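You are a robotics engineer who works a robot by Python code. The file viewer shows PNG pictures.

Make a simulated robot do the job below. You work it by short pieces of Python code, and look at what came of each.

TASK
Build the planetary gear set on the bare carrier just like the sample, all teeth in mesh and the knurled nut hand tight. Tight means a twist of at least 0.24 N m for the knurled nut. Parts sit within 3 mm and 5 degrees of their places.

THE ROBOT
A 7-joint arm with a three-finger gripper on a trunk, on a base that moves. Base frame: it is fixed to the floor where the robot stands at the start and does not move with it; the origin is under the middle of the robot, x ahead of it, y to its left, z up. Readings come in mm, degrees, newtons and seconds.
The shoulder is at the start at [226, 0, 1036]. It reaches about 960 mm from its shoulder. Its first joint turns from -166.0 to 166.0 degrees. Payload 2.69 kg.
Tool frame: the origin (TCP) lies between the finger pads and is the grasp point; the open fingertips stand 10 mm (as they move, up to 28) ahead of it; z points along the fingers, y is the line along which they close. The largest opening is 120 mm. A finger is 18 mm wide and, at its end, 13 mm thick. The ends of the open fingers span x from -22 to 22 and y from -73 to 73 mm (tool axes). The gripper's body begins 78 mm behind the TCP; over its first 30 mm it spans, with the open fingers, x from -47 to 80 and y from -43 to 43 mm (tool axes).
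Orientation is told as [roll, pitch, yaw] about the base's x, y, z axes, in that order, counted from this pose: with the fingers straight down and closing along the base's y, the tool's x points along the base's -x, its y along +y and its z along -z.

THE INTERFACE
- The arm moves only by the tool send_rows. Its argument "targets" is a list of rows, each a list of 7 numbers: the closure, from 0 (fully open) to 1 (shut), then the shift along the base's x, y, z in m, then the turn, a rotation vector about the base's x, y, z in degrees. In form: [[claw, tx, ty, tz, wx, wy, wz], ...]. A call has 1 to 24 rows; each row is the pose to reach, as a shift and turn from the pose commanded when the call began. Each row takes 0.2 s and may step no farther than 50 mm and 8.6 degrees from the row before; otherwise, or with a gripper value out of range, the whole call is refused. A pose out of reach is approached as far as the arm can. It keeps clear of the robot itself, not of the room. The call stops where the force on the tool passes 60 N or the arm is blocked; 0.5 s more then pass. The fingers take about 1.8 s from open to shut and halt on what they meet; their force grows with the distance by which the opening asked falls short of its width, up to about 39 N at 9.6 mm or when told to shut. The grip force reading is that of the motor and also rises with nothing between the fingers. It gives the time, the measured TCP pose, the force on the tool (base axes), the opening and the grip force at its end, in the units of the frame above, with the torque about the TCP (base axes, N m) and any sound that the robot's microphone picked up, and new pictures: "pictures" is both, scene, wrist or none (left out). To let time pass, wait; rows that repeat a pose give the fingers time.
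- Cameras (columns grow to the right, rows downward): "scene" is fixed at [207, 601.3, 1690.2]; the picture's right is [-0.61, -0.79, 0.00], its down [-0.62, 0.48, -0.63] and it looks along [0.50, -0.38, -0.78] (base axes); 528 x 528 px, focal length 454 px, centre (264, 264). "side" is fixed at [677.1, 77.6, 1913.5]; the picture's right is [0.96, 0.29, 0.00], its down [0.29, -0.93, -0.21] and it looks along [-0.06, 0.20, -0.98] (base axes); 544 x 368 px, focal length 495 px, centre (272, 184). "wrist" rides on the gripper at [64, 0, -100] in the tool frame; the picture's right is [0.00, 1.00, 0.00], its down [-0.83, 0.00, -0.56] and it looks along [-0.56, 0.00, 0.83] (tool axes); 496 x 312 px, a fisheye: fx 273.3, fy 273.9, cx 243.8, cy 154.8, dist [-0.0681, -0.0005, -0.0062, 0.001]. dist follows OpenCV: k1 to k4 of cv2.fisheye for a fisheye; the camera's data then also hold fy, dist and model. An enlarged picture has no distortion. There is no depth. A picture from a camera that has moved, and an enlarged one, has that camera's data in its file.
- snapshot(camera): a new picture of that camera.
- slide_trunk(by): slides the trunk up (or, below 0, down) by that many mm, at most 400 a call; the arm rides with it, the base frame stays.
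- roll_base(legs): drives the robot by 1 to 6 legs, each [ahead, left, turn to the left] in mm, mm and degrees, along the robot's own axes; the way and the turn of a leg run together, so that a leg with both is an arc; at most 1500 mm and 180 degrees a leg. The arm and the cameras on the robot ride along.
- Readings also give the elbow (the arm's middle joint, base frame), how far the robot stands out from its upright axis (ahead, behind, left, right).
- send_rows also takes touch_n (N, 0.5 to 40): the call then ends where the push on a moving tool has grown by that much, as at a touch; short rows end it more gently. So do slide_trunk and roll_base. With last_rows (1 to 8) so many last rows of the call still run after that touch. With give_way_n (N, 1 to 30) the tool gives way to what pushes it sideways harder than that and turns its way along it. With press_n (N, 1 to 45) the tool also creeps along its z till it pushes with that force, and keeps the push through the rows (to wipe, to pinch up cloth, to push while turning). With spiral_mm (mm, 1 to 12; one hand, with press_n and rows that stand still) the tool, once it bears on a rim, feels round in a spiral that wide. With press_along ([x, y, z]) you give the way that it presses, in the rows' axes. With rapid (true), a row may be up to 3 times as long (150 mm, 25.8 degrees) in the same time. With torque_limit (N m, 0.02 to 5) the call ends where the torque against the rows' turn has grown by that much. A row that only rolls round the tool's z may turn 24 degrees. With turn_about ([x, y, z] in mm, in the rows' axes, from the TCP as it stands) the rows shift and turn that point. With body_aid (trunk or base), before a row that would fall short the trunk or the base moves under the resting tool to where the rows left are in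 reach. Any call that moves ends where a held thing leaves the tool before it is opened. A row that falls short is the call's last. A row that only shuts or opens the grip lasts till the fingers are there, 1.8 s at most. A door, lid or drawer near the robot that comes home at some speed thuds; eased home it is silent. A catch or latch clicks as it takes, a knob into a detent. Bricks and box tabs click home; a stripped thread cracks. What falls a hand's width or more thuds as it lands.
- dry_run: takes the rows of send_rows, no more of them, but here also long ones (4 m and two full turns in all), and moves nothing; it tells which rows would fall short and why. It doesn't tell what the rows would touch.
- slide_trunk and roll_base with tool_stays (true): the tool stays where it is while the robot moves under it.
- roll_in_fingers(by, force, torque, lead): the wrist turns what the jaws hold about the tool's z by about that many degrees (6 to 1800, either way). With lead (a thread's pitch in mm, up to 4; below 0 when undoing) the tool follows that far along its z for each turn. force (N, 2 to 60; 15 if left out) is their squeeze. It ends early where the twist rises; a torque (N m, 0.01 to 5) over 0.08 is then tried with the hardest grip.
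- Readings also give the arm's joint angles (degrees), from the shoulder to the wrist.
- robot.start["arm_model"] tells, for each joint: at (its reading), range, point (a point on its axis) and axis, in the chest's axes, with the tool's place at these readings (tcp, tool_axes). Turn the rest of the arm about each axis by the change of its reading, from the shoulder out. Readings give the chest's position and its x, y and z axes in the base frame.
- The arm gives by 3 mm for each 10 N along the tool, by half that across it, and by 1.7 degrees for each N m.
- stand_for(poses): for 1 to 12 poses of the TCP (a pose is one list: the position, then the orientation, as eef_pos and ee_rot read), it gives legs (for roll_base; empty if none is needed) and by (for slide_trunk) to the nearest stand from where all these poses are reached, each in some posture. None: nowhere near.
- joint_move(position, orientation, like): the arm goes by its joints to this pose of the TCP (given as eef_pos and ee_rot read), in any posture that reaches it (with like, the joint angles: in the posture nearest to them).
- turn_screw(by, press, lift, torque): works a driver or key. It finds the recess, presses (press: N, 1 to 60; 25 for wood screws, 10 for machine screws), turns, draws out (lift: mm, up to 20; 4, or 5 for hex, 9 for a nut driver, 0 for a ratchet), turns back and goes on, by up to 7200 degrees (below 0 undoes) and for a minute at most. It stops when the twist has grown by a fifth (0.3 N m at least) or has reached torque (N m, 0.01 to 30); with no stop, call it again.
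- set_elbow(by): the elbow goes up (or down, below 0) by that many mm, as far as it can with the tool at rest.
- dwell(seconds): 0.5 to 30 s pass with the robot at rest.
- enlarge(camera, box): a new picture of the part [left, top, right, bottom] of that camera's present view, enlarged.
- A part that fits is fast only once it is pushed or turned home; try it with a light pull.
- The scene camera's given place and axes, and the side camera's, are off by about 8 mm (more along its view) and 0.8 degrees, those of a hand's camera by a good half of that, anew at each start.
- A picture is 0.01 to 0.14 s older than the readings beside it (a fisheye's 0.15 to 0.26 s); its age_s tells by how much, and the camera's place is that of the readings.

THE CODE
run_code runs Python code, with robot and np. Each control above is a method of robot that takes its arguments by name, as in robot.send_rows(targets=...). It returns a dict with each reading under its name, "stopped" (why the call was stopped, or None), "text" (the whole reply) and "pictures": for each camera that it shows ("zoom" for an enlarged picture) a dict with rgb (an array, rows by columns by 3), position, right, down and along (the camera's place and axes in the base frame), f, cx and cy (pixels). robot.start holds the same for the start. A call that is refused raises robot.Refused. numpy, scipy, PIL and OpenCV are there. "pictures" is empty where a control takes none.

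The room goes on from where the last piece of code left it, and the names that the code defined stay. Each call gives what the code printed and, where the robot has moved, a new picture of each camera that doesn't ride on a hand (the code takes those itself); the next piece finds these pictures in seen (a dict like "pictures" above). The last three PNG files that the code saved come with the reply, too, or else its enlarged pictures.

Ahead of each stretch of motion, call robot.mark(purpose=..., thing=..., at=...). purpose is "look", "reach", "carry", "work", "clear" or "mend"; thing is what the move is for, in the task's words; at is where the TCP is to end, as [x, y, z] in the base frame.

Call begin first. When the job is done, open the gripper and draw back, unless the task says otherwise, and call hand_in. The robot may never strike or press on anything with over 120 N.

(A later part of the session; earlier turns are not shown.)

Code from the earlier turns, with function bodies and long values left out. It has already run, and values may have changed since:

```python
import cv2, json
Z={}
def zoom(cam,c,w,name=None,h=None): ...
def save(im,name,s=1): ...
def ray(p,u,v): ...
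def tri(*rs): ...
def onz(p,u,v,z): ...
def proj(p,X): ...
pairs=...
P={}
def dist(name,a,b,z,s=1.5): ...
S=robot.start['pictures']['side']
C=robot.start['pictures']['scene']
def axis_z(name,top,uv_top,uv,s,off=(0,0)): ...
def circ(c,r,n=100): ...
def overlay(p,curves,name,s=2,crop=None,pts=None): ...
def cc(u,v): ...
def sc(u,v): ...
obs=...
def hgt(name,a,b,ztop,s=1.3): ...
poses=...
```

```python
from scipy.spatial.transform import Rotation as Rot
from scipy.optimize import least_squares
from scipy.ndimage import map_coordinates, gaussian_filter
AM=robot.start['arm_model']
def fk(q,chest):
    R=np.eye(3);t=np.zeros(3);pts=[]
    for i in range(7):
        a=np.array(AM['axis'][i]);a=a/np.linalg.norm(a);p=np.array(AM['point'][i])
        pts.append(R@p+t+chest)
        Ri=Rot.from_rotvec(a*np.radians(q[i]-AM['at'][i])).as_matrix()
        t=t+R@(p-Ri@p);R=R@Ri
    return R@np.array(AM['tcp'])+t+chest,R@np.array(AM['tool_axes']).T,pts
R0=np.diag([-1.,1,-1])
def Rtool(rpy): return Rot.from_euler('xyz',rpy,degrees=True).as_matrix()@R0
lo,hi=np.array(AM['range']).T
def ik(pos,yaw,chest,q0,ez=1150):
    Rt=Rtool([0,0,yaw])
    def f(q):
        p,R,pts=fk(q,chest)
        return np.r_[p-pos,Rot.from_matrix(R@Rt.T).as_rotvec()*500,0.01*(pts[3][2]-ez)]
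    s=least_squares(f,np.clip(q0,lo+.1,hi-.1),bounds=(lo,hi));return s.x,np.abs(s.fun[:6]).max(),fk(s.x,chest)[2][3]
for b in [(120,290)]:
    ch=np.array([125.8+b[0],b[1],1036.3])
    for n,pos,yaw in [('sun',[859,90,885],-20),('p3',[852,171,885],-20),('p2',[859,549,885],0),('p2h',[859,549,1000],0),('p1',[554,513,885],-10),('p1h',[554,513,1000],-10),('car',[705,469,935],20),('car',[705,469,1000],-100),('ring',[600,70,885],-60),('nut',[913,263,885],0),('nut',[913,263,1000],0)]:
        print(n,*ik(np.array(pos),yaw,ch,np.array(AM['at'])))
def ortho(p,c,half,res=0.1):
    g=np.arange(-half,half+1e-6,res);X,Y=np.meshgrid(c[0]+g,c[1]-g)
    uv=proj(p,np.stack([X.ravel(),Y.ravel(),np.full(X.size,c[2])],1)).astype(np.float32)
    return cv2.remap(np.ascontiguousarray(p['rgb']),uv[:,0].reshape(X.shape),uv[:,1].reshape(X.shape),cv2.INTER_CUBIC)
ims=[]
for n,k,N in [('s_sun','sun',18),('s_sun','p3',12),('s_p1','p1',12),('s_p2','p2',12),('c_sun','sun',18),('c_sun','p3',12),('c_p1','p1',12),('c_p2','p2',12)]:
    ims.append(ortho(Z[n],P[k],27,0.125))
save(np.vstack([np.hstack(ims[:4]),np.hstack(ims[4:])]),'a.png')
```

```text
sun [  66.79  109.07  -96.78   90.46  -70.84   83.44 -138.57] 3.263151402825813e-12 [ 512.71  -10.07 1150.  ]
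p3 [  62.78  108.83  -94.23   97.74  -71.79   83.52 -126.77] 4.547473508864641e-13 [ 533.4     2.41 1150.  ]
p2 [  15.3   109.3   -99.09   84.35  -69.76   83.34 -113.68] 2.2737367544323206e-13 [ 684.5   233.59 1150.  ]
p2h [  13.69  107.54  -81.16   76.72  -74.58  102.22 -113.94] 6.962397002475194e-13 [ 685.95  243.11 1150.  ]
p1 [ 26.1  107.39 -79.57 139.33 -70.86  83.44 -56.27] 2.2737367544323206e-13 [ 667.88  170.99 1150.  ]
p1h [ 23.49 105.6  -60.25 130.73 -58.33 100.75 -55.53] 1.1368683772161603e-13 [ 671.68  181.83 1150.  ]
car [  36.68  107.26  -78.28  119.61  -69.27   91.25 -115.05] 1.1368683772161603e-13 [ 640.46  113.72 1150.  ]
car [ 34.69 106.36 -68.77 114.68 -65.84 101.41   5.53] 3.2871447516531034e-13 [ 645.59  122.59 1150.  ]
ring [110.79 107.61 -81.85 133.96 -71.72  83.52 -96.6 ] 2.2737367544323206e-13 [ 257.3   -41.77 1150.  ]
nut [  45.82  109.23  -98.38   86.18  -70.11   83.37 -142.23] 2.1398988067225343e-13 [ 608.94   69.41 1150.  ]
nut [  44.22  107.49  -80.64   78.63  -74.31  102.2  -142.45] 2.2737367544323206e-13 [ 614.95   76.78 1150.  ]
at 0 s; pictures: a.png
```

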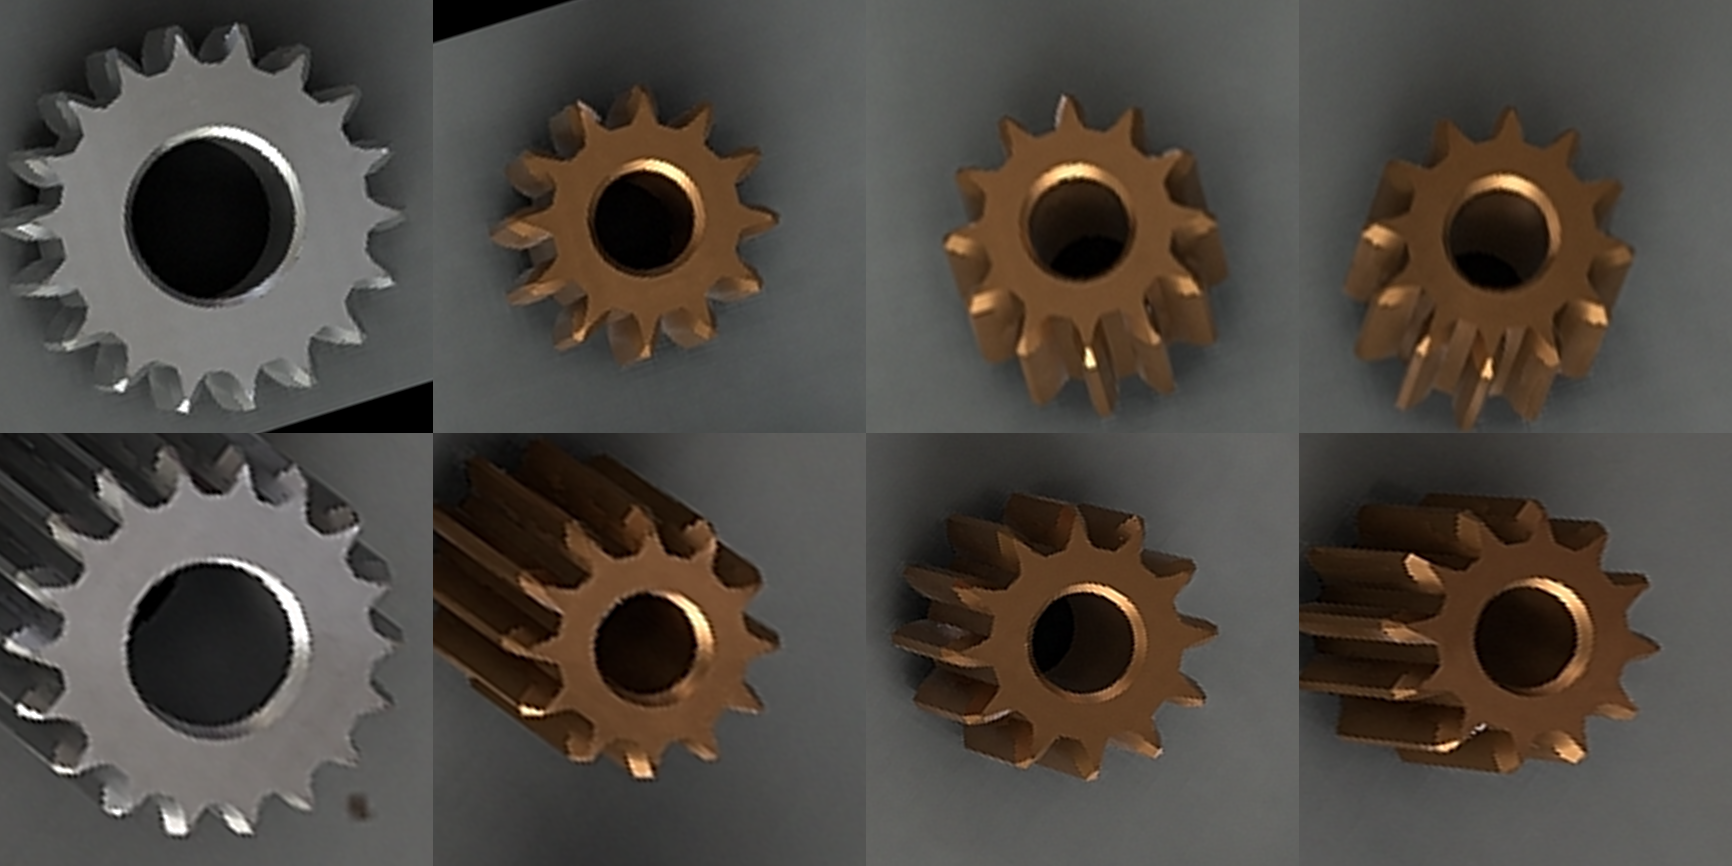

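```python
robot.mark(purpose='reach',thing='sun gear',at=[859,90,882])
r=robot.roll_base(legs=[[120,290,0]]);print(r['text'])
last=r
W={}
def relcam(p,r):
    Rt=Rtool(r['ee_rot']);Rc=np.stack([p['right'],p['down'],p['along']],1)
    return Rt.T@(np.array(p['position'])-np.array(r['eef_pos'])),Rt.T@Rc
s=robot.snapshot(camera='wrist');print(s.keys(),s['text'])
p=s['pictures']['wrist'];W['v1']=(p,last)
np.set_printoptions(precision=4)
print(relcam(p,last),relcam(robot.start['pictures']['wrist'],robot.start))
save(p['rgb'],'w.png',2.5)
```

```text
time_s: 2.7
eef_pos: [630.6, 150.6, 1131.3]
ee_rot: [-0.1, 0.0, 0.1]
force: [0.3, 0.4, -0.7]
ft_torque: [-0.03, 0.02, -0.03]
width: 120.2
gripper_force: 0.0
joint angles: [89.7, 112.0, -48.1, 112.8, -49.7, 115.2, -139.0]
elbow: [374.0, -34.9, 1190.6]
trunk travel left (down, up): [-613.0, 0.0]
robot x, y, heading: [120.7, 288.3, -0.0]
stands out: [563.0, 306.0, 306.0, 399.0]
chest position: [244.5, 288.2, 1036.7]
chest axes: [[1.0, 0.0019, -0.0007], [-0.0019, 1.0, -0.0011], [0.0007, 0.0011, 1.0]]
dict_keys(['stopped', 'text', 'taken', 'pictures']) taken
(array([ 65.9976,   1.2431, -98.6023]), array([[ 0.0058, -0.8311, -0.5561],
       [ 1.    ,  0.0048,  0.0033],
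       [-0.0001, -0.5561,  0.8311]])) (array([ 65.8,  -1.6, -98.7]), array([[ 0.0062, -0.8311, -0.5561],
       [ 1.    ,  0.0047,  0.0041],
       [-0.0009, -0.5561,  0.8311]]))
at 3 s; pictures: scene, side, w.png
```

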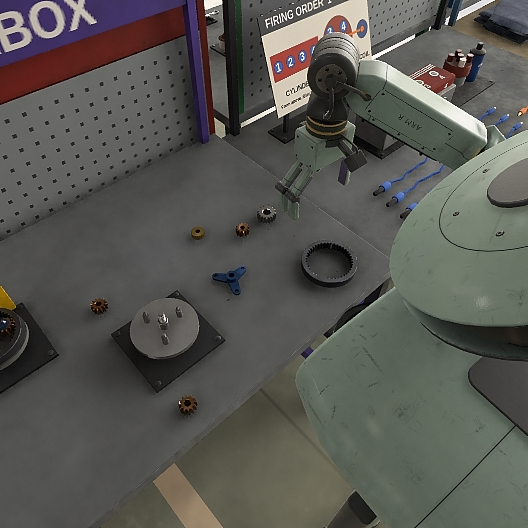

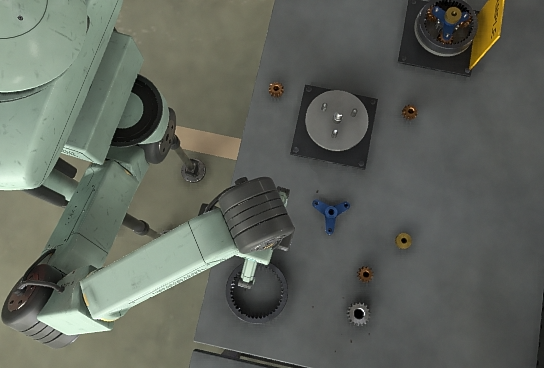

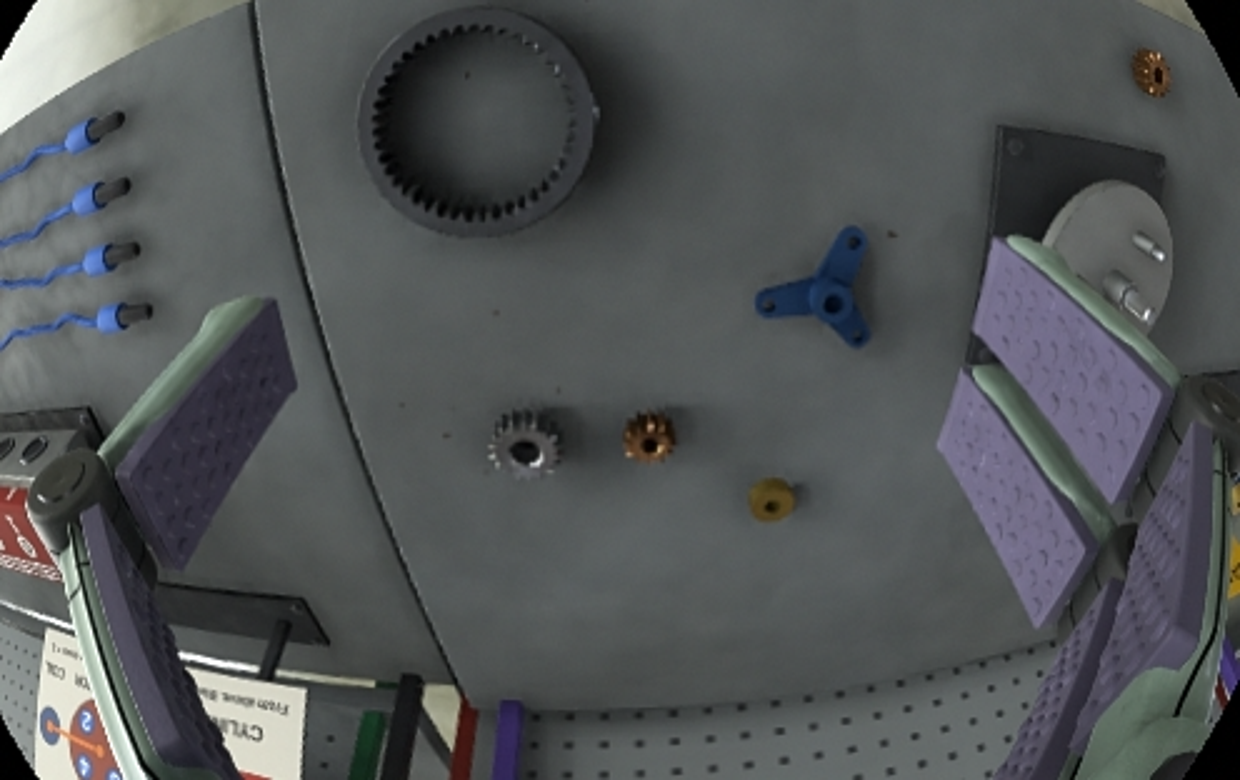

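```python
np.set_printoptions(precision=2)
CT,CR=relcam(robot.start['pictures']['wrist'],robot.start)
def pose_from_cam(p):
    Rc=np.stack([p['right'],p['down'],p['along']],1);Rt=Rc@CR.T
    return np.array(p['position'])-Rt@CT,Rot.from_matrix(Rt@R0).as_euler('xyz',degrees=True)
p=robot.snapshot(camera='wrist')['pictures']['wrist']
print(pose_from_cam(W['v1'][0]),pose_from_cam(p))
V={}
def view(name,keys,w=84):
    p=robot.snapshot(camera='wrist')['pictures']['wrist']
    V[name]={'full':p,'pose':pose_from_cam(p)}
    for k in keys:
        X=P[k] if isinstance(k,str) else k[1]
        kk=k if isinstance(k,str) else k[0]
        ww=w if isinstance(k,str) or len(k)<3 else k[2]
        uv=proj(p,X)[0]
        if 0<uv[0]<496 and 0<uv[1]<312:
            hh=ww*312/496
            c=(float(np.clip(uv[0],ww/2,496-ww/2)),float(np.clip(uv[1],hh/2,312-hh/2)))
            V[name][kk]=zoom('wrist',c,ww)
    return V[name]
ks=['sun','p3','nut','spi','spot1','spot2','spot3','pinA','p1']
v=view('v1',ks)
print({a:b for a,b in v['p1'].items() if a!='rgb'})
print({a:b for a,b in v['full'].items() if a!='rgb'})
def mosaic(ims,nc,name):
    while len(ims)%nc: ims.append(np.zeros_like(ims[0]))
    save(np.vstack([np.hstack(ims[i:i+nc]) for i in range(0,len(ims),nc)]),name)
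mosaic([overlay(v[k],[circ(P[k],1.5,20)],None,1) for k in ks],3,'a.png')
```

```text
(array([ 630.4 ,  153.33, 1131.2 ]), array([-0.14, -0.  ,  0.08])) (array([ 630.4 ,  153.33, 1131.2 ]), array([-0.14, -0.  ,  0.08]))
{'position': array([ 564.6,  151.9, 1229.9]), 'right': array([-0.01,  1.  , -0.  ]), 'down': array([0.83, 0.01, 0.56]), 'along': array([ 0.56,  0.  , -0.83]), 'f': 291.3, 'cx': -129.0, 'cy': 624.6, 'age_s': 0.231}
{'position': array([ 564.6,  151.9, 1229.9]), 'right': array([-0.01,  1.  , -0.  ]), 'down': array([0.83, 0.01, 0.56]), 'along': array([ 0.56,  0.  , -0.83]), 'f': 273.3, 'cx': 243.8, 'cy': 154.8, 'fy': 273.9, 'dist': array([-0.07, -0.  , -0.01,  0.  ]), 'model': 'fisheye', 'age_s': 0.231}
at 3 s; pictures: a.png
```

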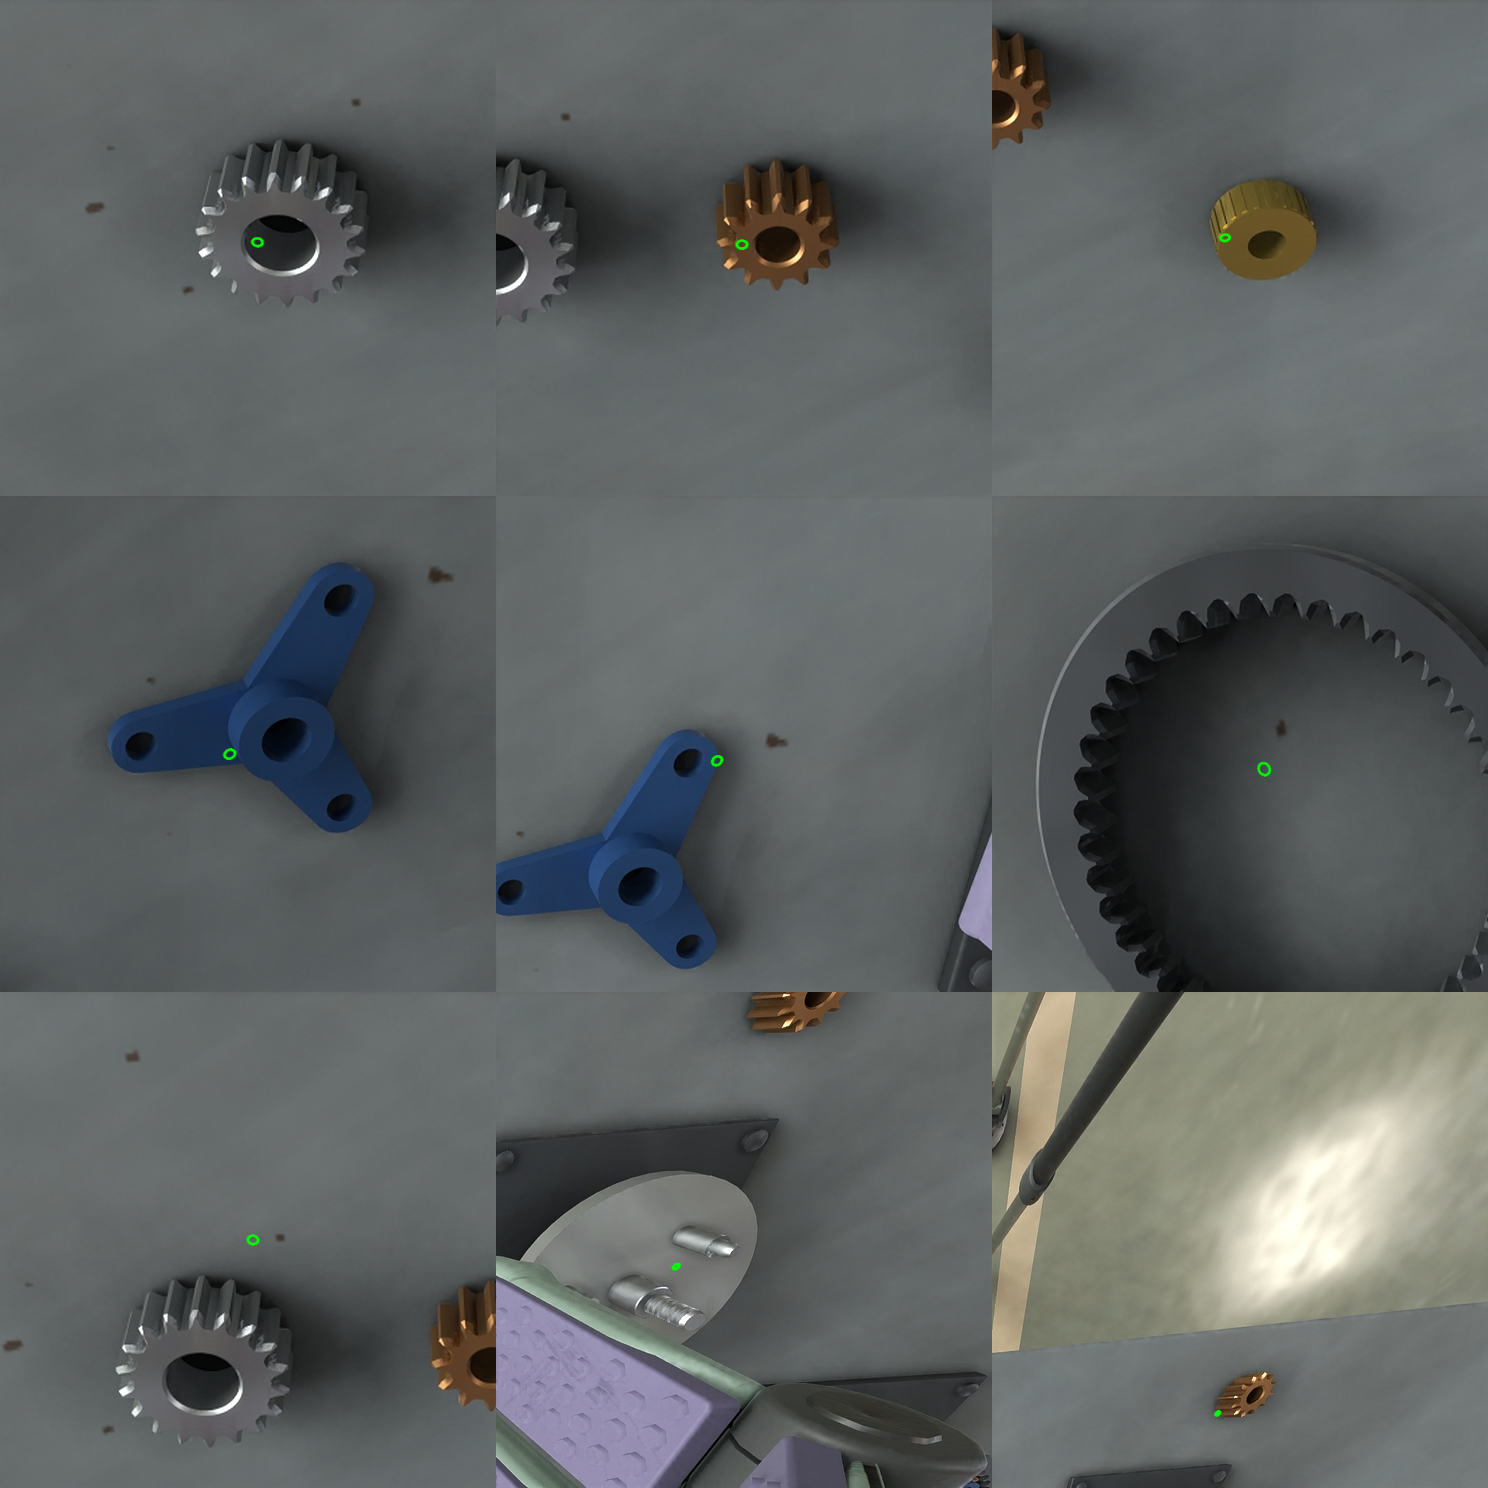

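```python
a=zoom('scene',(315,185),88,'c_f1')
save(a['rgb'],'a.png',2)
b=zoom('wrist',(100,160),150);c=zoom('wrist',(405,160),160)
V['v1']['fL']=b;V['v1']['fR']=c
save(np.hstack([b['rgb'],c['rgb']]),'b.png',1.7)
a=zoom('side',(255,255),90,'s_f1');save(a['rgb'],'c.png',2)
```

```text
at 3 s; pictures: a.png, b.png, c.png
```

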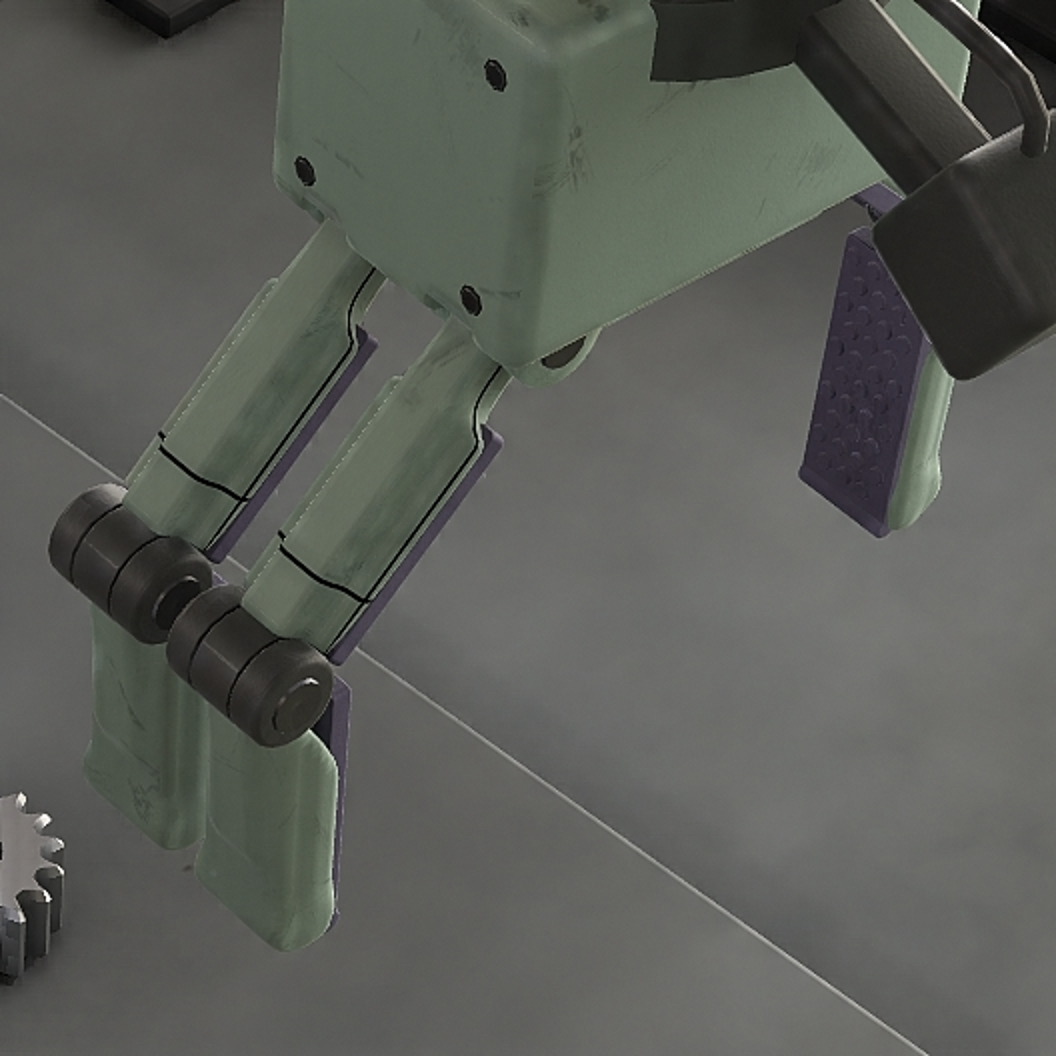

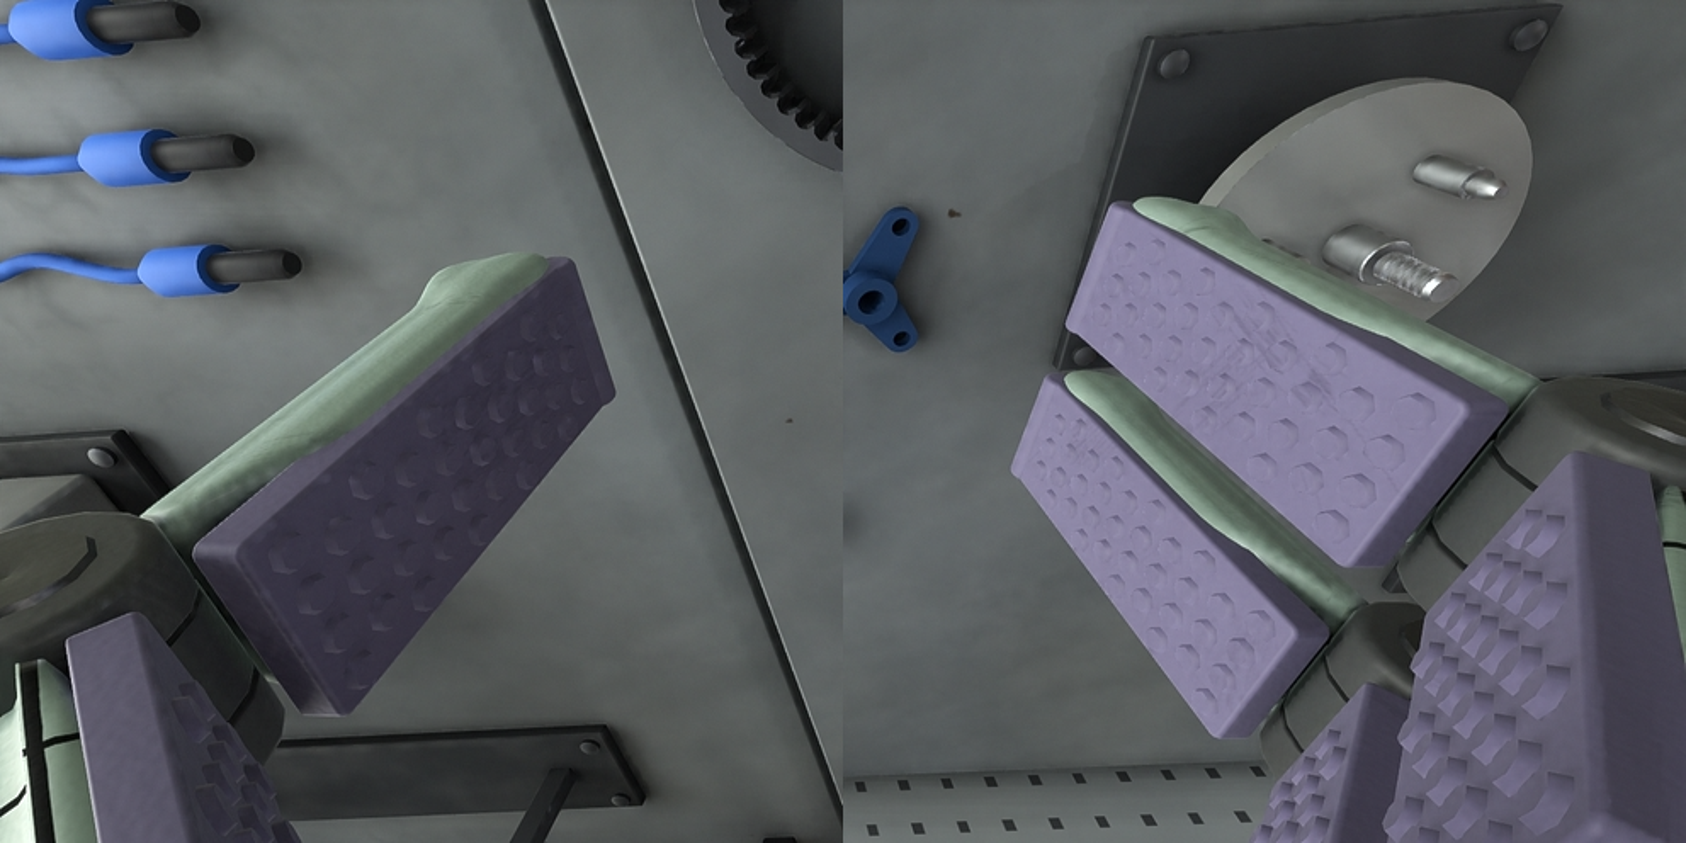

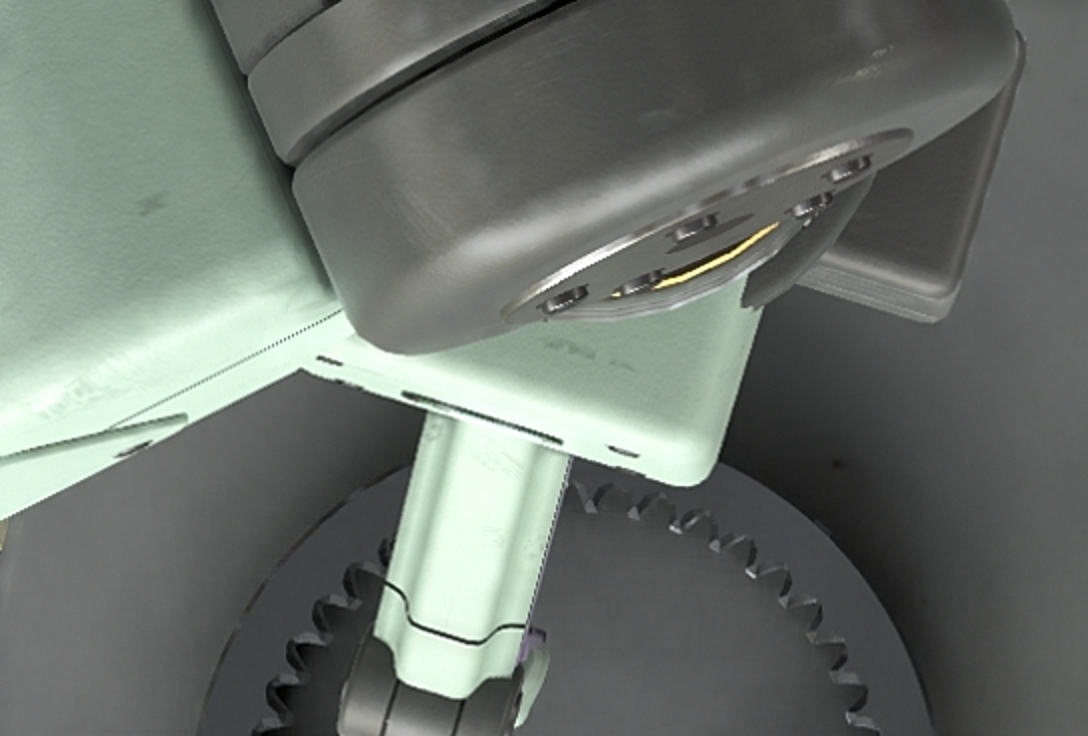

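```python
OB=[] # (cam, picture, point, u, v, sigma_px)
def ob(cam,p,k,u,v,s=1,off=(0,0),sig=1.0): OB.append((cam,p,k,(u-off[0]+.5)/s-.5,(v-off[1]+.5)/s-.5,sig))
for k,(a,b) in pairs.items():
    if k in obs: continue
    sg=2 if k in('ring','rivSE','rivNE') else 1
    ob('side',Z[a[0]],k,*a[1:],sig=sg);ob('scene',Z[b[0]],k,*b[1:],sig=sg)
for k,(a,b) in obs.items():
    sg=2 if k in('base','Abase') else .7
    ob('scene',Z['c_car'],k,*a,sig=sg);ob('side',Z['s_car'],k,*b,sig=sg)
v=V['v1']
for i,(k,u,vv) in enumerate([('sun',281,245),('p3',780,245.5),('nut',1266,244.5),('spi',284,739),('spot1',776,741),('spot2',1281,728),('spot3',280.5,1238),('pinA',735,1249.5),('p1',1255,1395)]):
    ob('v1',v[k],k,u,vv,off=(496*(i%3),496*(i//3)))
ob('v1',v['pinA'],'stud',696,1320,off=(496,992))
TP={'s+':[9,-60,10],'s-':[-9,-60,10],'d1':[22,60,10],'d2':[4,60,10],'d3':[-4,60,10],'d4':[-22,60,10]}
TO=[]
def tob(p,X,u,vv,s,off=(0,0),sig=2.5): TO.append((p,np.array(X,float),(u-off[0]+.5)/s-.5,(vv-off[1]+.5)/s-.5,sig))
tob(v['fL'],TP['s+'],572,257,1.7);tob(v['fL'],TP['s-'],617,398,1.7)
for k,u,vv in [('d1',1113,200),('d2',1065,327),('d3',1047,373),('d4',1010,471)]: tob(v['fR'],TP[k],u,vv,1.7,(843,0))
GO=[('scene',Z['c_f1'],'v1',TP['s+'],882/2,539/2,2.5),('scene',Z['c_f1'],'v1',TP['s-'],798/2,476/2,2.5)]
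def orth(M):
    U,_,Vt=np.linalg.svd(M);return U@Vt
CR=orth(CR)
def camR(p): return orth(np.stack([p['right'],p['down'],p['along']],1))
V['v1']['eef']=(np.array(last['eef_pos']),np.array(last['ee_rot']))
HZ={'sun':20,'p1':20,'p2':20,'p3':20,'spot1':0,'spot2':0,'spot3':0}
def pin(p,R,t,X):
    c=(X-t)@R;return np.array([p['cx']+p['f']*c[0]/c[2],p['cy']+p['f']*c[1]/c[2]])
def rv(x): return Rot.from_rotvec(np.radians(x)).as_matrix()
CAL={}
def BA(use='eef',sp=0.8,sr=0.08,verbose=True):
    views=sorted({o[0] for o in OB}-{'scene','side'});pts=sorted({o[2] for o in OB})
    x0=np.r_[np.zeros(18+6*len(views)),850,np.concatenate([P[k] for k in pts])]
    RS,RC=camR(S),camR(C)
    base={n:(V[n][use][0],camR(V[n]['full'])@CR.T) for n in views}
    def unpack(x):
        cams={'scene':(rv(x[3:6])@RC,C['position']+x[:3]),'side':(rv(x[9:12])@RS,S['position']+x[6:9])}
        ct=CT+x[12:15];cr=rv(x[15:18])@CR;tool={}
        for i,n in enumerate(views):
            d=x[18+6*i:24+6*i];t=base[n][0]+d[:3];R=rv(d[3:])@base[n][1]
            tool[n]=(R,t);cams[n]=(R@cr,t+R@ct)
        j=18+6*len(views)
        return cams,tool,ct,cr,x[j],{k:x[j+1+3*i:j+4+3*i] for i,k in enumerate(pts)}
    def f(x):
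        cams,tool,ct,cr,zt,X=unpack(x);res=[]
        for c,p,k,u,vv,sg in OB: res+=list((pin(p,*cams[c],X[k])-[u,vv])/sg)
        for p,Y,u,vv,sg in TO: res+=list((pin(p,cr,ct,Y)-[u,vv])/sg)
        for c,p,n,Y,u,vv,sg in GO: res+=list((pin(p,*cams[c],tool[n][0]@np.array(Y)+tool[n][1])-[u,vv])/sg)
        for k,h in HZ.items():
            if k in X: res.append((X[k][2]-zt-h)/0.3)
        res+=list((X['stud'][:2]-X['shoulder'][:2])/.15)+list((X['stud'][:2]-(X['pinA']+X['pinB']+X['pinC'])[:2]/3)/.1)+[(X['pinA'][2]-X['pinB'][2])/.1,(X['pinA'][2]-X['pinC'][2])/.1]
        res+=list(x[:18]/np.array([8,8,8,.6,.6,.6]*2+[3,3,3,.35,.35,.35]))
        res+=list(x[18:18+6*len(views)]/np.array(([sp]*3+[sr]*3)*len(views)))
        return np.array(res)
    s=least_squares(f,x0,loss='soft_l1',f_scale=2);cams,tool,ct,cr,zt,X=unpack(s.x)
    sd=np.sqrt(np.diag(np.linalg.inv(s.jac.T@s.jac)))
    CAL.update(cams=cams,tool=tool,ct=ct,cr=cr,zt=zt,X=X)
    print('cost',s.cost,'n',len(s.fun)-len(x0),'table',zt,sd[18+6*len(views)]);print('scene',s.x[:6],'side',s.x[6:12]);print('wrist',ct,s.x[15:18],sd[12:18])
    for i,n in enumerate(views): print(n,s.x[18+6*i:24+6*i])
    if verbose:
        j=19+6*len(views)
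        for i,k in enumerate(pts): print(k,X[k],sd[j+3*i:j+3*i+3])
    for i,o in enumerate(OB):
        e=s.fun[2*i:2*i+2]
        if np.abs(e).max()>2: print('res',o[0],o[2],e)
    print('TO',s.fun[2*len(OB):2*(len(OB)+len(TO)+len(GO))])
BA()
```

```text
cost 31.848544496503138 n 68 table 849.7928681125684 3.065219431841818
scene [ 1.03 -1.67 -3.85 -0.12  0.26  0.22] side [-5.37 -2.31 -0.39  0.22 -0.05  0.03]
wrist [ 53.18  -3.73 -84.88] [0.32 0.78 0.16] [0.43 0.54 0.46 0.17 0.17 0.18]
v1 [ 0.04  0.04  0.04 -0.01  0.03 -0.  ]
Abase [665.58 485.47 900.48] [1.83 2.75 3.11]
Ash [665.21 485.18 921.54] [1.7  2.7  2.68]
base [699.44 469.78 900.73] [1.92 2.65 3.12]
nut [908.71 264.32 863.04] [2.89 1.65 3.21]
p1 [549.23 513.08 869.72] [1.66 2.92 3.06]
p2 [853.06 550.18 869.78] [2.82 3.31 3.08]
p3 [847.93 172.91 869.78] [2.47 1.31 3.07]
pinA [665.47 485.2  930.82] [1.67 2.7  2.59]
pinB [729.98 490.91 930.83] [1.95 2.76 2.59]
pinC [702.33 432.28 930.81] [1.72 2.34 2.59]
ring [641.64  72.13 866.5 ] [1.46 1.52 3.33]
rivNE [766.96 549.7  860.1 ] [2.41 3.27 3.48]
rivSE [619.93 536.97 859.56] [1.86 3.12 3.45]
shoulder [699.21 469.46 920.58] [1.77 2.6  2.69]
spi [744.66 277.19 867.53] [1.79 1.45 3.03]
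spot1 [704.01 316.   849.93] [1.61 1.64 3.09]
spot2 [616.54  68.21 849.76] [1.19 1.37 3.07]
spot3 [818.64 113.23 849.79] [2.23 1.34 3.09]
stud [699.23 469.44 946.76] [1.76 2.59 2.49]
sun [854.77  91.67 869.78] [2.54 1.45 3.06]
TO [ 1.49  0.49  1.11 -0.46 -0.51  0.24 -0.15 -0.28 -0.16  0.28  0.13 -0.19  1.76 -0.95  2.46 -0.73]
at 3 s; pictures: none, as the robot has not moved
```

```python
TO0,GO0=TO,GO;TO=[];GO=[]
BA()
for p,Y,u,vv,sg in TO0:
    d=CAL['cr']@np.array([(u-p['cx'])/p['f'],(vv-p['cy'])/p['f'],1]);o=CAL['ct']
    print(Y,o+d*(10-o[2])/d[2],o+d*(Y[1]-o[1])/d[1])
def cal(p,cam=None,pose=None):
    q=dict(p)
    if cam: R,t=CAL['cams'][cam]
    else:
        Rt=camR(p)@CR.T;t0=pose_from_cam(p)[0] if pose is None else np.array(pose)
        R=Rt@CAL['cr'];t=t0+Rt@CAL['ct']
    q.update(position=t,right=R[:,0],down=R[:,1],along=R[:,2]);return q
Rt,tt=CAL['tool']['v1']
for i in range(2):
    X,e=tri(ray(cal(TO0[i][0],'v1'),*TO0[i][2:4]),ray(cal(GO0[i][1],'scene'),*GO0[i][4:6]));print(Rt.T@(X-tt),e)
```

```text
cost 9.67376161011293 n 52 table 870.1039073703179 5.104789332623099
scene [-1.89 -0.02 -0.9  -0.41  0.17  0.09] side [-13.56   4.32   4.21   0.14   0.09   0.06]
wrist [ 64.01  -2.19 -98.25] [-0.    0.52  0.07] [2.94 2.76 2.88 0.19 0.21 0.26]
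v1 [ 0.12 -0.04 -0.03  0.    0.02 -0.  ]
Abase [654.82 484.45 919.96] [3.66 3.85 5.03]
Ash [654.5  484.26 940.5 ] [3.59 3.81 4.73]
base [688.15 468.98 920.14] [3.73 3.79 5.03]
nut [893.95 266.49 884.02] [4.54 3.42 5.23]
p1 [540.37 511.59 890.07] [3.52 3.94 5.09]
p2 [838.96 547.54 890.08] [4.51 4.41 5.12]
p3 [834.36 176.48 890.07] [4.2  3.27 5.1 ]
pinA [654.71 484.37 949.61] [3.57 3.81 4.65]
pinB [718.18 489.82 949.62] [3.78 3.89 4.65]
pinC [691.05 432.24 949.6 ] [3.6  3.58 4.65]
ring [631.51  77.47 886.48] [3.44 3.31 5.23]
rivNE [754.31 547.15 880.63] [4.15 4.31 5.38]
rivSE [609.81 534.88 880.27] [3.69 4.12 5.35]
shoulder [687.93 468.79 939.53] [3.64 3.75 4.74]
spi [732.88 279.2  887.31] [3.67 3.14 5.07]
spot1 [692.77 317.43 870.22] [3.55 3.18 5.12]
spot2 [606.81  73.48 870.06] [3.33 3.26 5.11]
spot3 [805.61 117.75 870.16] [4.03 3.33 5.13]
stud [687.94 468.79 965.33] [3.64 3.75 4.55]
sun [841.04  96.54 890.07] [4.27 3.44 5.1 ]
TO []
[  9. -60.  10.] [ 13.35 -66.33  10.  ] [ 18.35 -60.    -0.68]
[ -9. -60.  10.] [ -7.83 -66.38  10.  ] [ -0.69 -60.    -0.76]
[22. 60. 10.] [28.02 71.85 10.  ] [33.78 60.   -7.33]
[ 4. 60. 10.] [ 6.95 71.86 10.  ] [16.09 60.   -7.34]
[-4. 60. 10.] [-1.81 71.76 10.  ] [ 8.66 60.   -7.22]
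[-22.  60.  10.] [-22.99  71.78  10.  ] [-9.14 60.   -7.23]
[ 15.6  -59.68   1.41] [2.36, 2.36]
[-11.23 -67.75  12.44] [1.56, 1.56]
at 3 s; pictures: none, as the robot has not moved
```

```python
import inspect
TO,GO=TO0,GO0
p=V['v1']['full']
for (u,vv),t in zip([(274,298),(298,388),(993,237),(937,445)],[TO[0],TO[1],TO[2],TO[5]]):
    print(ray(p,(u+.5)/2.5-.5,(vv+.5)/2.5-.5)[1]*100,ray(t[0],t[2],t[3])[1]*100)
def BA(use='eef',sp=0.8,sr=0.08,verbose=True):
    views=sorted({o[0] for o in OB}-{'scene','side'});pts=sorted({o[2] for o in OB})
    x0=np.r_[np.zeros(18+6*len(views)),850,np.concatenate([P[k] for k in pts])]
    x0[12:15]=[-12,-2,14]
    RS,RC=camR(S),camR(C)
    base={n:(V[n][use][0],camR(V[n]['full'])@CR.T) for n in views}
    def unpack(x):
        cams={'scene':(rv(x[3:6])@RC,C['position']+x[:3]),'side':(rv(x[9:12])@RS,S['position']+x[6:9])}
        ct=CT+x[12:15];cr=rv(x[15:18])@CR;tool={}
        for i,n in enumerate(views):
            d=x[18+6*i:24+6*i];t=base[n][0]+d[:3];R=rv(d[3:])@base[n][1]
            tool[n]=(R,t);cams[n]=(R@cr,t+R@ct)
        j=18+6*len(views)
        return cams,tool,ct,cr,x[j],{k:x[j+1+3*i:j+4+3*i] for i,k in enumerate(pts)}
    def f(x):
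        cams,tool,ct,cr,zt,X=unpack(x);res=[]
        for c,p,k,u,vv,sg in OB: res+=list((pin(p,*cams[c],X[k])-[u,vv])/sg)
        for p,Y,u,vv,sg in TO: res+=list((pin(p,cr,ct,Y)-[u,vv])/sg)
        for c,p,n,Y,u,vv,sg in GO: res+=list((pin(p,*cams[c],tool[n][0]@np.array(Y)+tool[n][1])-[u,vv])/sg)
        for k,h in HZ.items():
            if k in X: res.append((X[k][2]-zt-h)/0.3)
        res+=list((X['stud'][:2]-X['shoulder'][:2])/.15)+list((X['stud'][:2]-(X['pinA']+X['pinB']+X['pinC'])[:2]/3)/.1)+[(X['pinA'][2]-X['pinB'][2])/.1,(X['pinA'][2]-X['pinC'][2])/.1]
        res+=list(x[:3]@RC/[7,7,20])+list(x[3:6]/.6)+list(x[6:9]@RS/[7,7,20])+list(x[9:12]/.6)+list(x[12:15]@CR/[4,4,15])+list(x[15:18]/.4)
        res+=list(x[18:18+6*len(views)]/np.array(([sp]*3+[sr]*3)*len(views)))
        return np.array(res)
    s=least_squares(f,x0,loss='soft_l1',f_scale=2);cams,tool,ct,cr,zt,X=unpack(s.x)
    sd=np.sqrt(np.diag(np.linalg.inv(s.jac.T@s.jac)))
    CAL.update(cams=cams,tool=tool,ct=ct,cr=cr,zt=zt,X=X);P.update(X)
    print('cost',s.cost,'n',len(s.fun)-len(x0),'table',zt,sd[18+6*len(views)]);print('scene',s.x[:6],'side',s.x[6:12]);print('wrist',ct,s.x[15:18],sd[12:18])
    for i,n in enumerate(views): print(n,s.x[18+6*i:24+6*i])
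    if verbose:
        j=19+6*len(views)
        for i,k in enumerate(pts): print(k,X[k],sd[j+3*i:j+3*i+3])
    for i,o in enumerate(OB):
        e=s.fun[2*i:2*i+2]
        if np.abs(e).max()>2: print('res',o[0],o[2],e)
    print('TO',s.fun[2*len(OB):2*(len(OB)+len(TO)+len(GO))])
BA()
```

```text
[ 38.04 -47.77 -79.19] [ 38.18 -47.4  -79.34]
[ 50.1  -44.49 -74.24] [ 50.36 -44.36 -74.14]
[ 27.29  54.02 -79.6 ] [ 27.05  54.31 -79.49]
[ 55.4   46.99 -68.72] [ 55.8   46.98 -68.41]
cost 20.50116213461898 n 68 table 852.8798684740422 5.520085185652974
scene [ 4.72 -5.52 -8.67 -0.14  0.26  0.19] side [-5.57 -1.53 -7.06  0.21 -0.01  0.02]
wrist [ 53.05  -3.65 -84.77] [0.34 0.81 0.17] [0.42 0.54 0.44 0.17 0.17 0.19]
v1 [ 0.06  0.06  0.03 -0.01  0.03 -0.  ]
Abase [664.84 482.31 903.2 ] [2.11 5.13 5.12]
Ash [664.48 482.03 924.05] [2.   5.09 4.63]
base [698.38 466.76 903.43] [2.44 4.91 5.12]
nut [905.61 263.15 866.09] [5.2  2.24 5.63]
p1 [549.58 509.68 872.8 ] [1.73 5.5  5.5 ]
p2 [850.51 546.31 872.86] [4.53 6.24 5.53]
p3 [845.36 172.62 872.85] [4.34 1.35 5.51]
pinA [664.75 482.05 933.22] [1.98 5.09 4.48]
pinB [728.65 487.68 933.24] [2.73 5.21 4.48]
pinC [701.25 429.61 933.22] [2.32 4.32 4.48]
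ring [641.03  72.82 869.5 ] [1.67 1.86 5.52]
rivNE [765.24 545.87 863.23] [3.4  6.18 5.84]
rivSE [619.61 533.32 862.72] [1.91 5.9  5.8 ]
shoulder [698.16 466.44 923.08] [2.33 4.87 4.65]
spi [743.12 275.95 870.55] [2.78 2.18 5.42]
spot1 [702.87 314.41 853.04] [2.25 2.67 5.56]
spot2 [616.17  68.9  852.86] [1.28 1.76 5.53]
spot3 [816.4  113.48 852.9 ] [3.82 1.43 5.56]
stud [698.18 466.42 949.02] [2.32 4.87 4.25]
sun [852.12  92.14 872.86] [4.47 1.65 5.5 ]
TO [ 1.25  0.46  0.9  -0.44 -0.39  0.16 -0.04 -0.3  -0.05  0.28  0.23 -0.15  1.8  -0.94  2.36 -0.82]
at 3 s; pictures: none, as the robot has not moved
```

```python
from scipy.interpolate import BSpline
ST={'claw':0.0,'cmd':None}
LOG=[]
def brief(r):
    print({k:r.get(k) for k in ['stopped','time_s','eef_pos','ee_rot','force','ft_torque','width','gripper_force','joint angles','elbow']})
def send(rows,**kw):
    global last
    r=robot.send_rows(targets=[[float(x) for x in w] for w in rows],**kw);last=r;ST['claw']=float(rows[-1][0]);LOG.append((np.array(rows[-1]),r['eef_pos'],r['ee_rot'],kw));return r
def cl(w): return float(np.clip(1-w/120,0,1))
def plan(pts,yaw=None,claw=None,vmax=45,wmax=8,nmin=3,rot=None,cspan=(0,.7),rspan=(0,1),start=None):
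    p0=np.array(last['eef_pos']) if start is None else np.array(start)
    C_=np.array([p0]+[np.array(q,float) for q in pts])-p0
    k=min(2,len(C_)-1);t=np.r_[[0]*k,np.linspace(0,1,len(C_)-k+1),[1]*k]
    Q=BSpline(t,C_,k)(np.linspace(0,1,600));L=np.r_[0,np.cumsum(np.linalg.norm(np.diff(Q,axis=0),axis=1))]+np.linspace(0,1e-6,600)
    if rot is None: rot=last['ee_rot'] if yaw is None else [0,0,yaw]
    w=np.degrees((Rot.from_euler('xyz',rot,degrees=True)*Rot.from_euler('xyz',last['ee_rot'],degrees=True).inv()).as_rotvec())
    c0=ST['claw'];c1=c0 if claw is None else claw
    for n in range(nmin,60):
        u=(np.arange(n)+.5)/n;vel=np.sin(np.pi/2*np.clip(np.minimum(u,1-u)/.3,0,1));s=np.cumsum(vel)/vel.sum()
        X=np.stack([np.interp(s*L[-1],L,Q[:,i]) for i in range(3)],1)
        sr=np.clip((s-rspan[0])/(rspan[1]-rspan[0]),0,1)
        if np.diff(np.r_[0,s]).max()*L[-1]<=vmax and np.diff(np.r_[0,sr]).max()*np.linalg.norm(w)<=wmax: break
    sc_=np.clip((s-cspan[0])/(cspan[1]-cspan[0]),0,1)
    return np.c_[c0+(c1-c0)*sc_,X/1000,np.outer(sr,w)]
def go(pts,yaw=None,claw=None,opts={},**kw):
    rows=plan(pts,yaw,claw,**kw);assert len(rows)<=24,len(rows)
    r=send(rows,**opts);brief(r);return r
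def look(name,keys,w=84):
    v=view(name,keys,w);v['eef']=(np.array(last['eef_pos']),np.array(last['ee_rot']));v['width']=last['width']
    print(name,'cam pose',v['pose'],'diff',v['pose'][0]-v['eef'][0]);return v
rows=plan([[852,92,1030],[852,92,950]],-8,cl(70));print(len(rows),robot.dry_run(targets=rows.tolist())['text'])
robot.mark(purpose='reach',thing='sun gear',at=[852,92,883])
r=go([[852,92,1030],[852,92,950]],-8,cl(70))
ks=[('sun',P['sun'],110),'p3','spot3','nut']
v=look('v2',ks)
mosaic([overlay(cal(v[k],pose=v['eef'][0]),[circ(P[k],1,20)],None,1) for k in ['sun','p3','spot3','nut'] if k in v],2,'a.png')
save(v['full']['rgb'],'w.png',2.5)
```

```text
9 every row is in reach
{'stopped': None, 'time_s': 4.8, 'eef_pos': [850.3, 91.5, 948.7], 'ee_rot': [-0.1, 0.2, -7.9], 'force': [-0.5, -0.5, -0.8], 'ft_torque': [-0.01, 0.02, -0.02], 'width': 69.7, 'gripper_force': 0.1, 'joint angles': [66.9, 101.5, -79.9, 89.2, -78.4, 100.4, -147.8], 'elbow': [511.1, -22.1, 1116.4]}
v2 cam pose (array([849.6 ,  93.61, 949.67]), array([-0.13,  0.28, -7.79])) diff [-0.7   2.11  0.97]
at 5 s; pictures: scene, side, a.png, w.png
```

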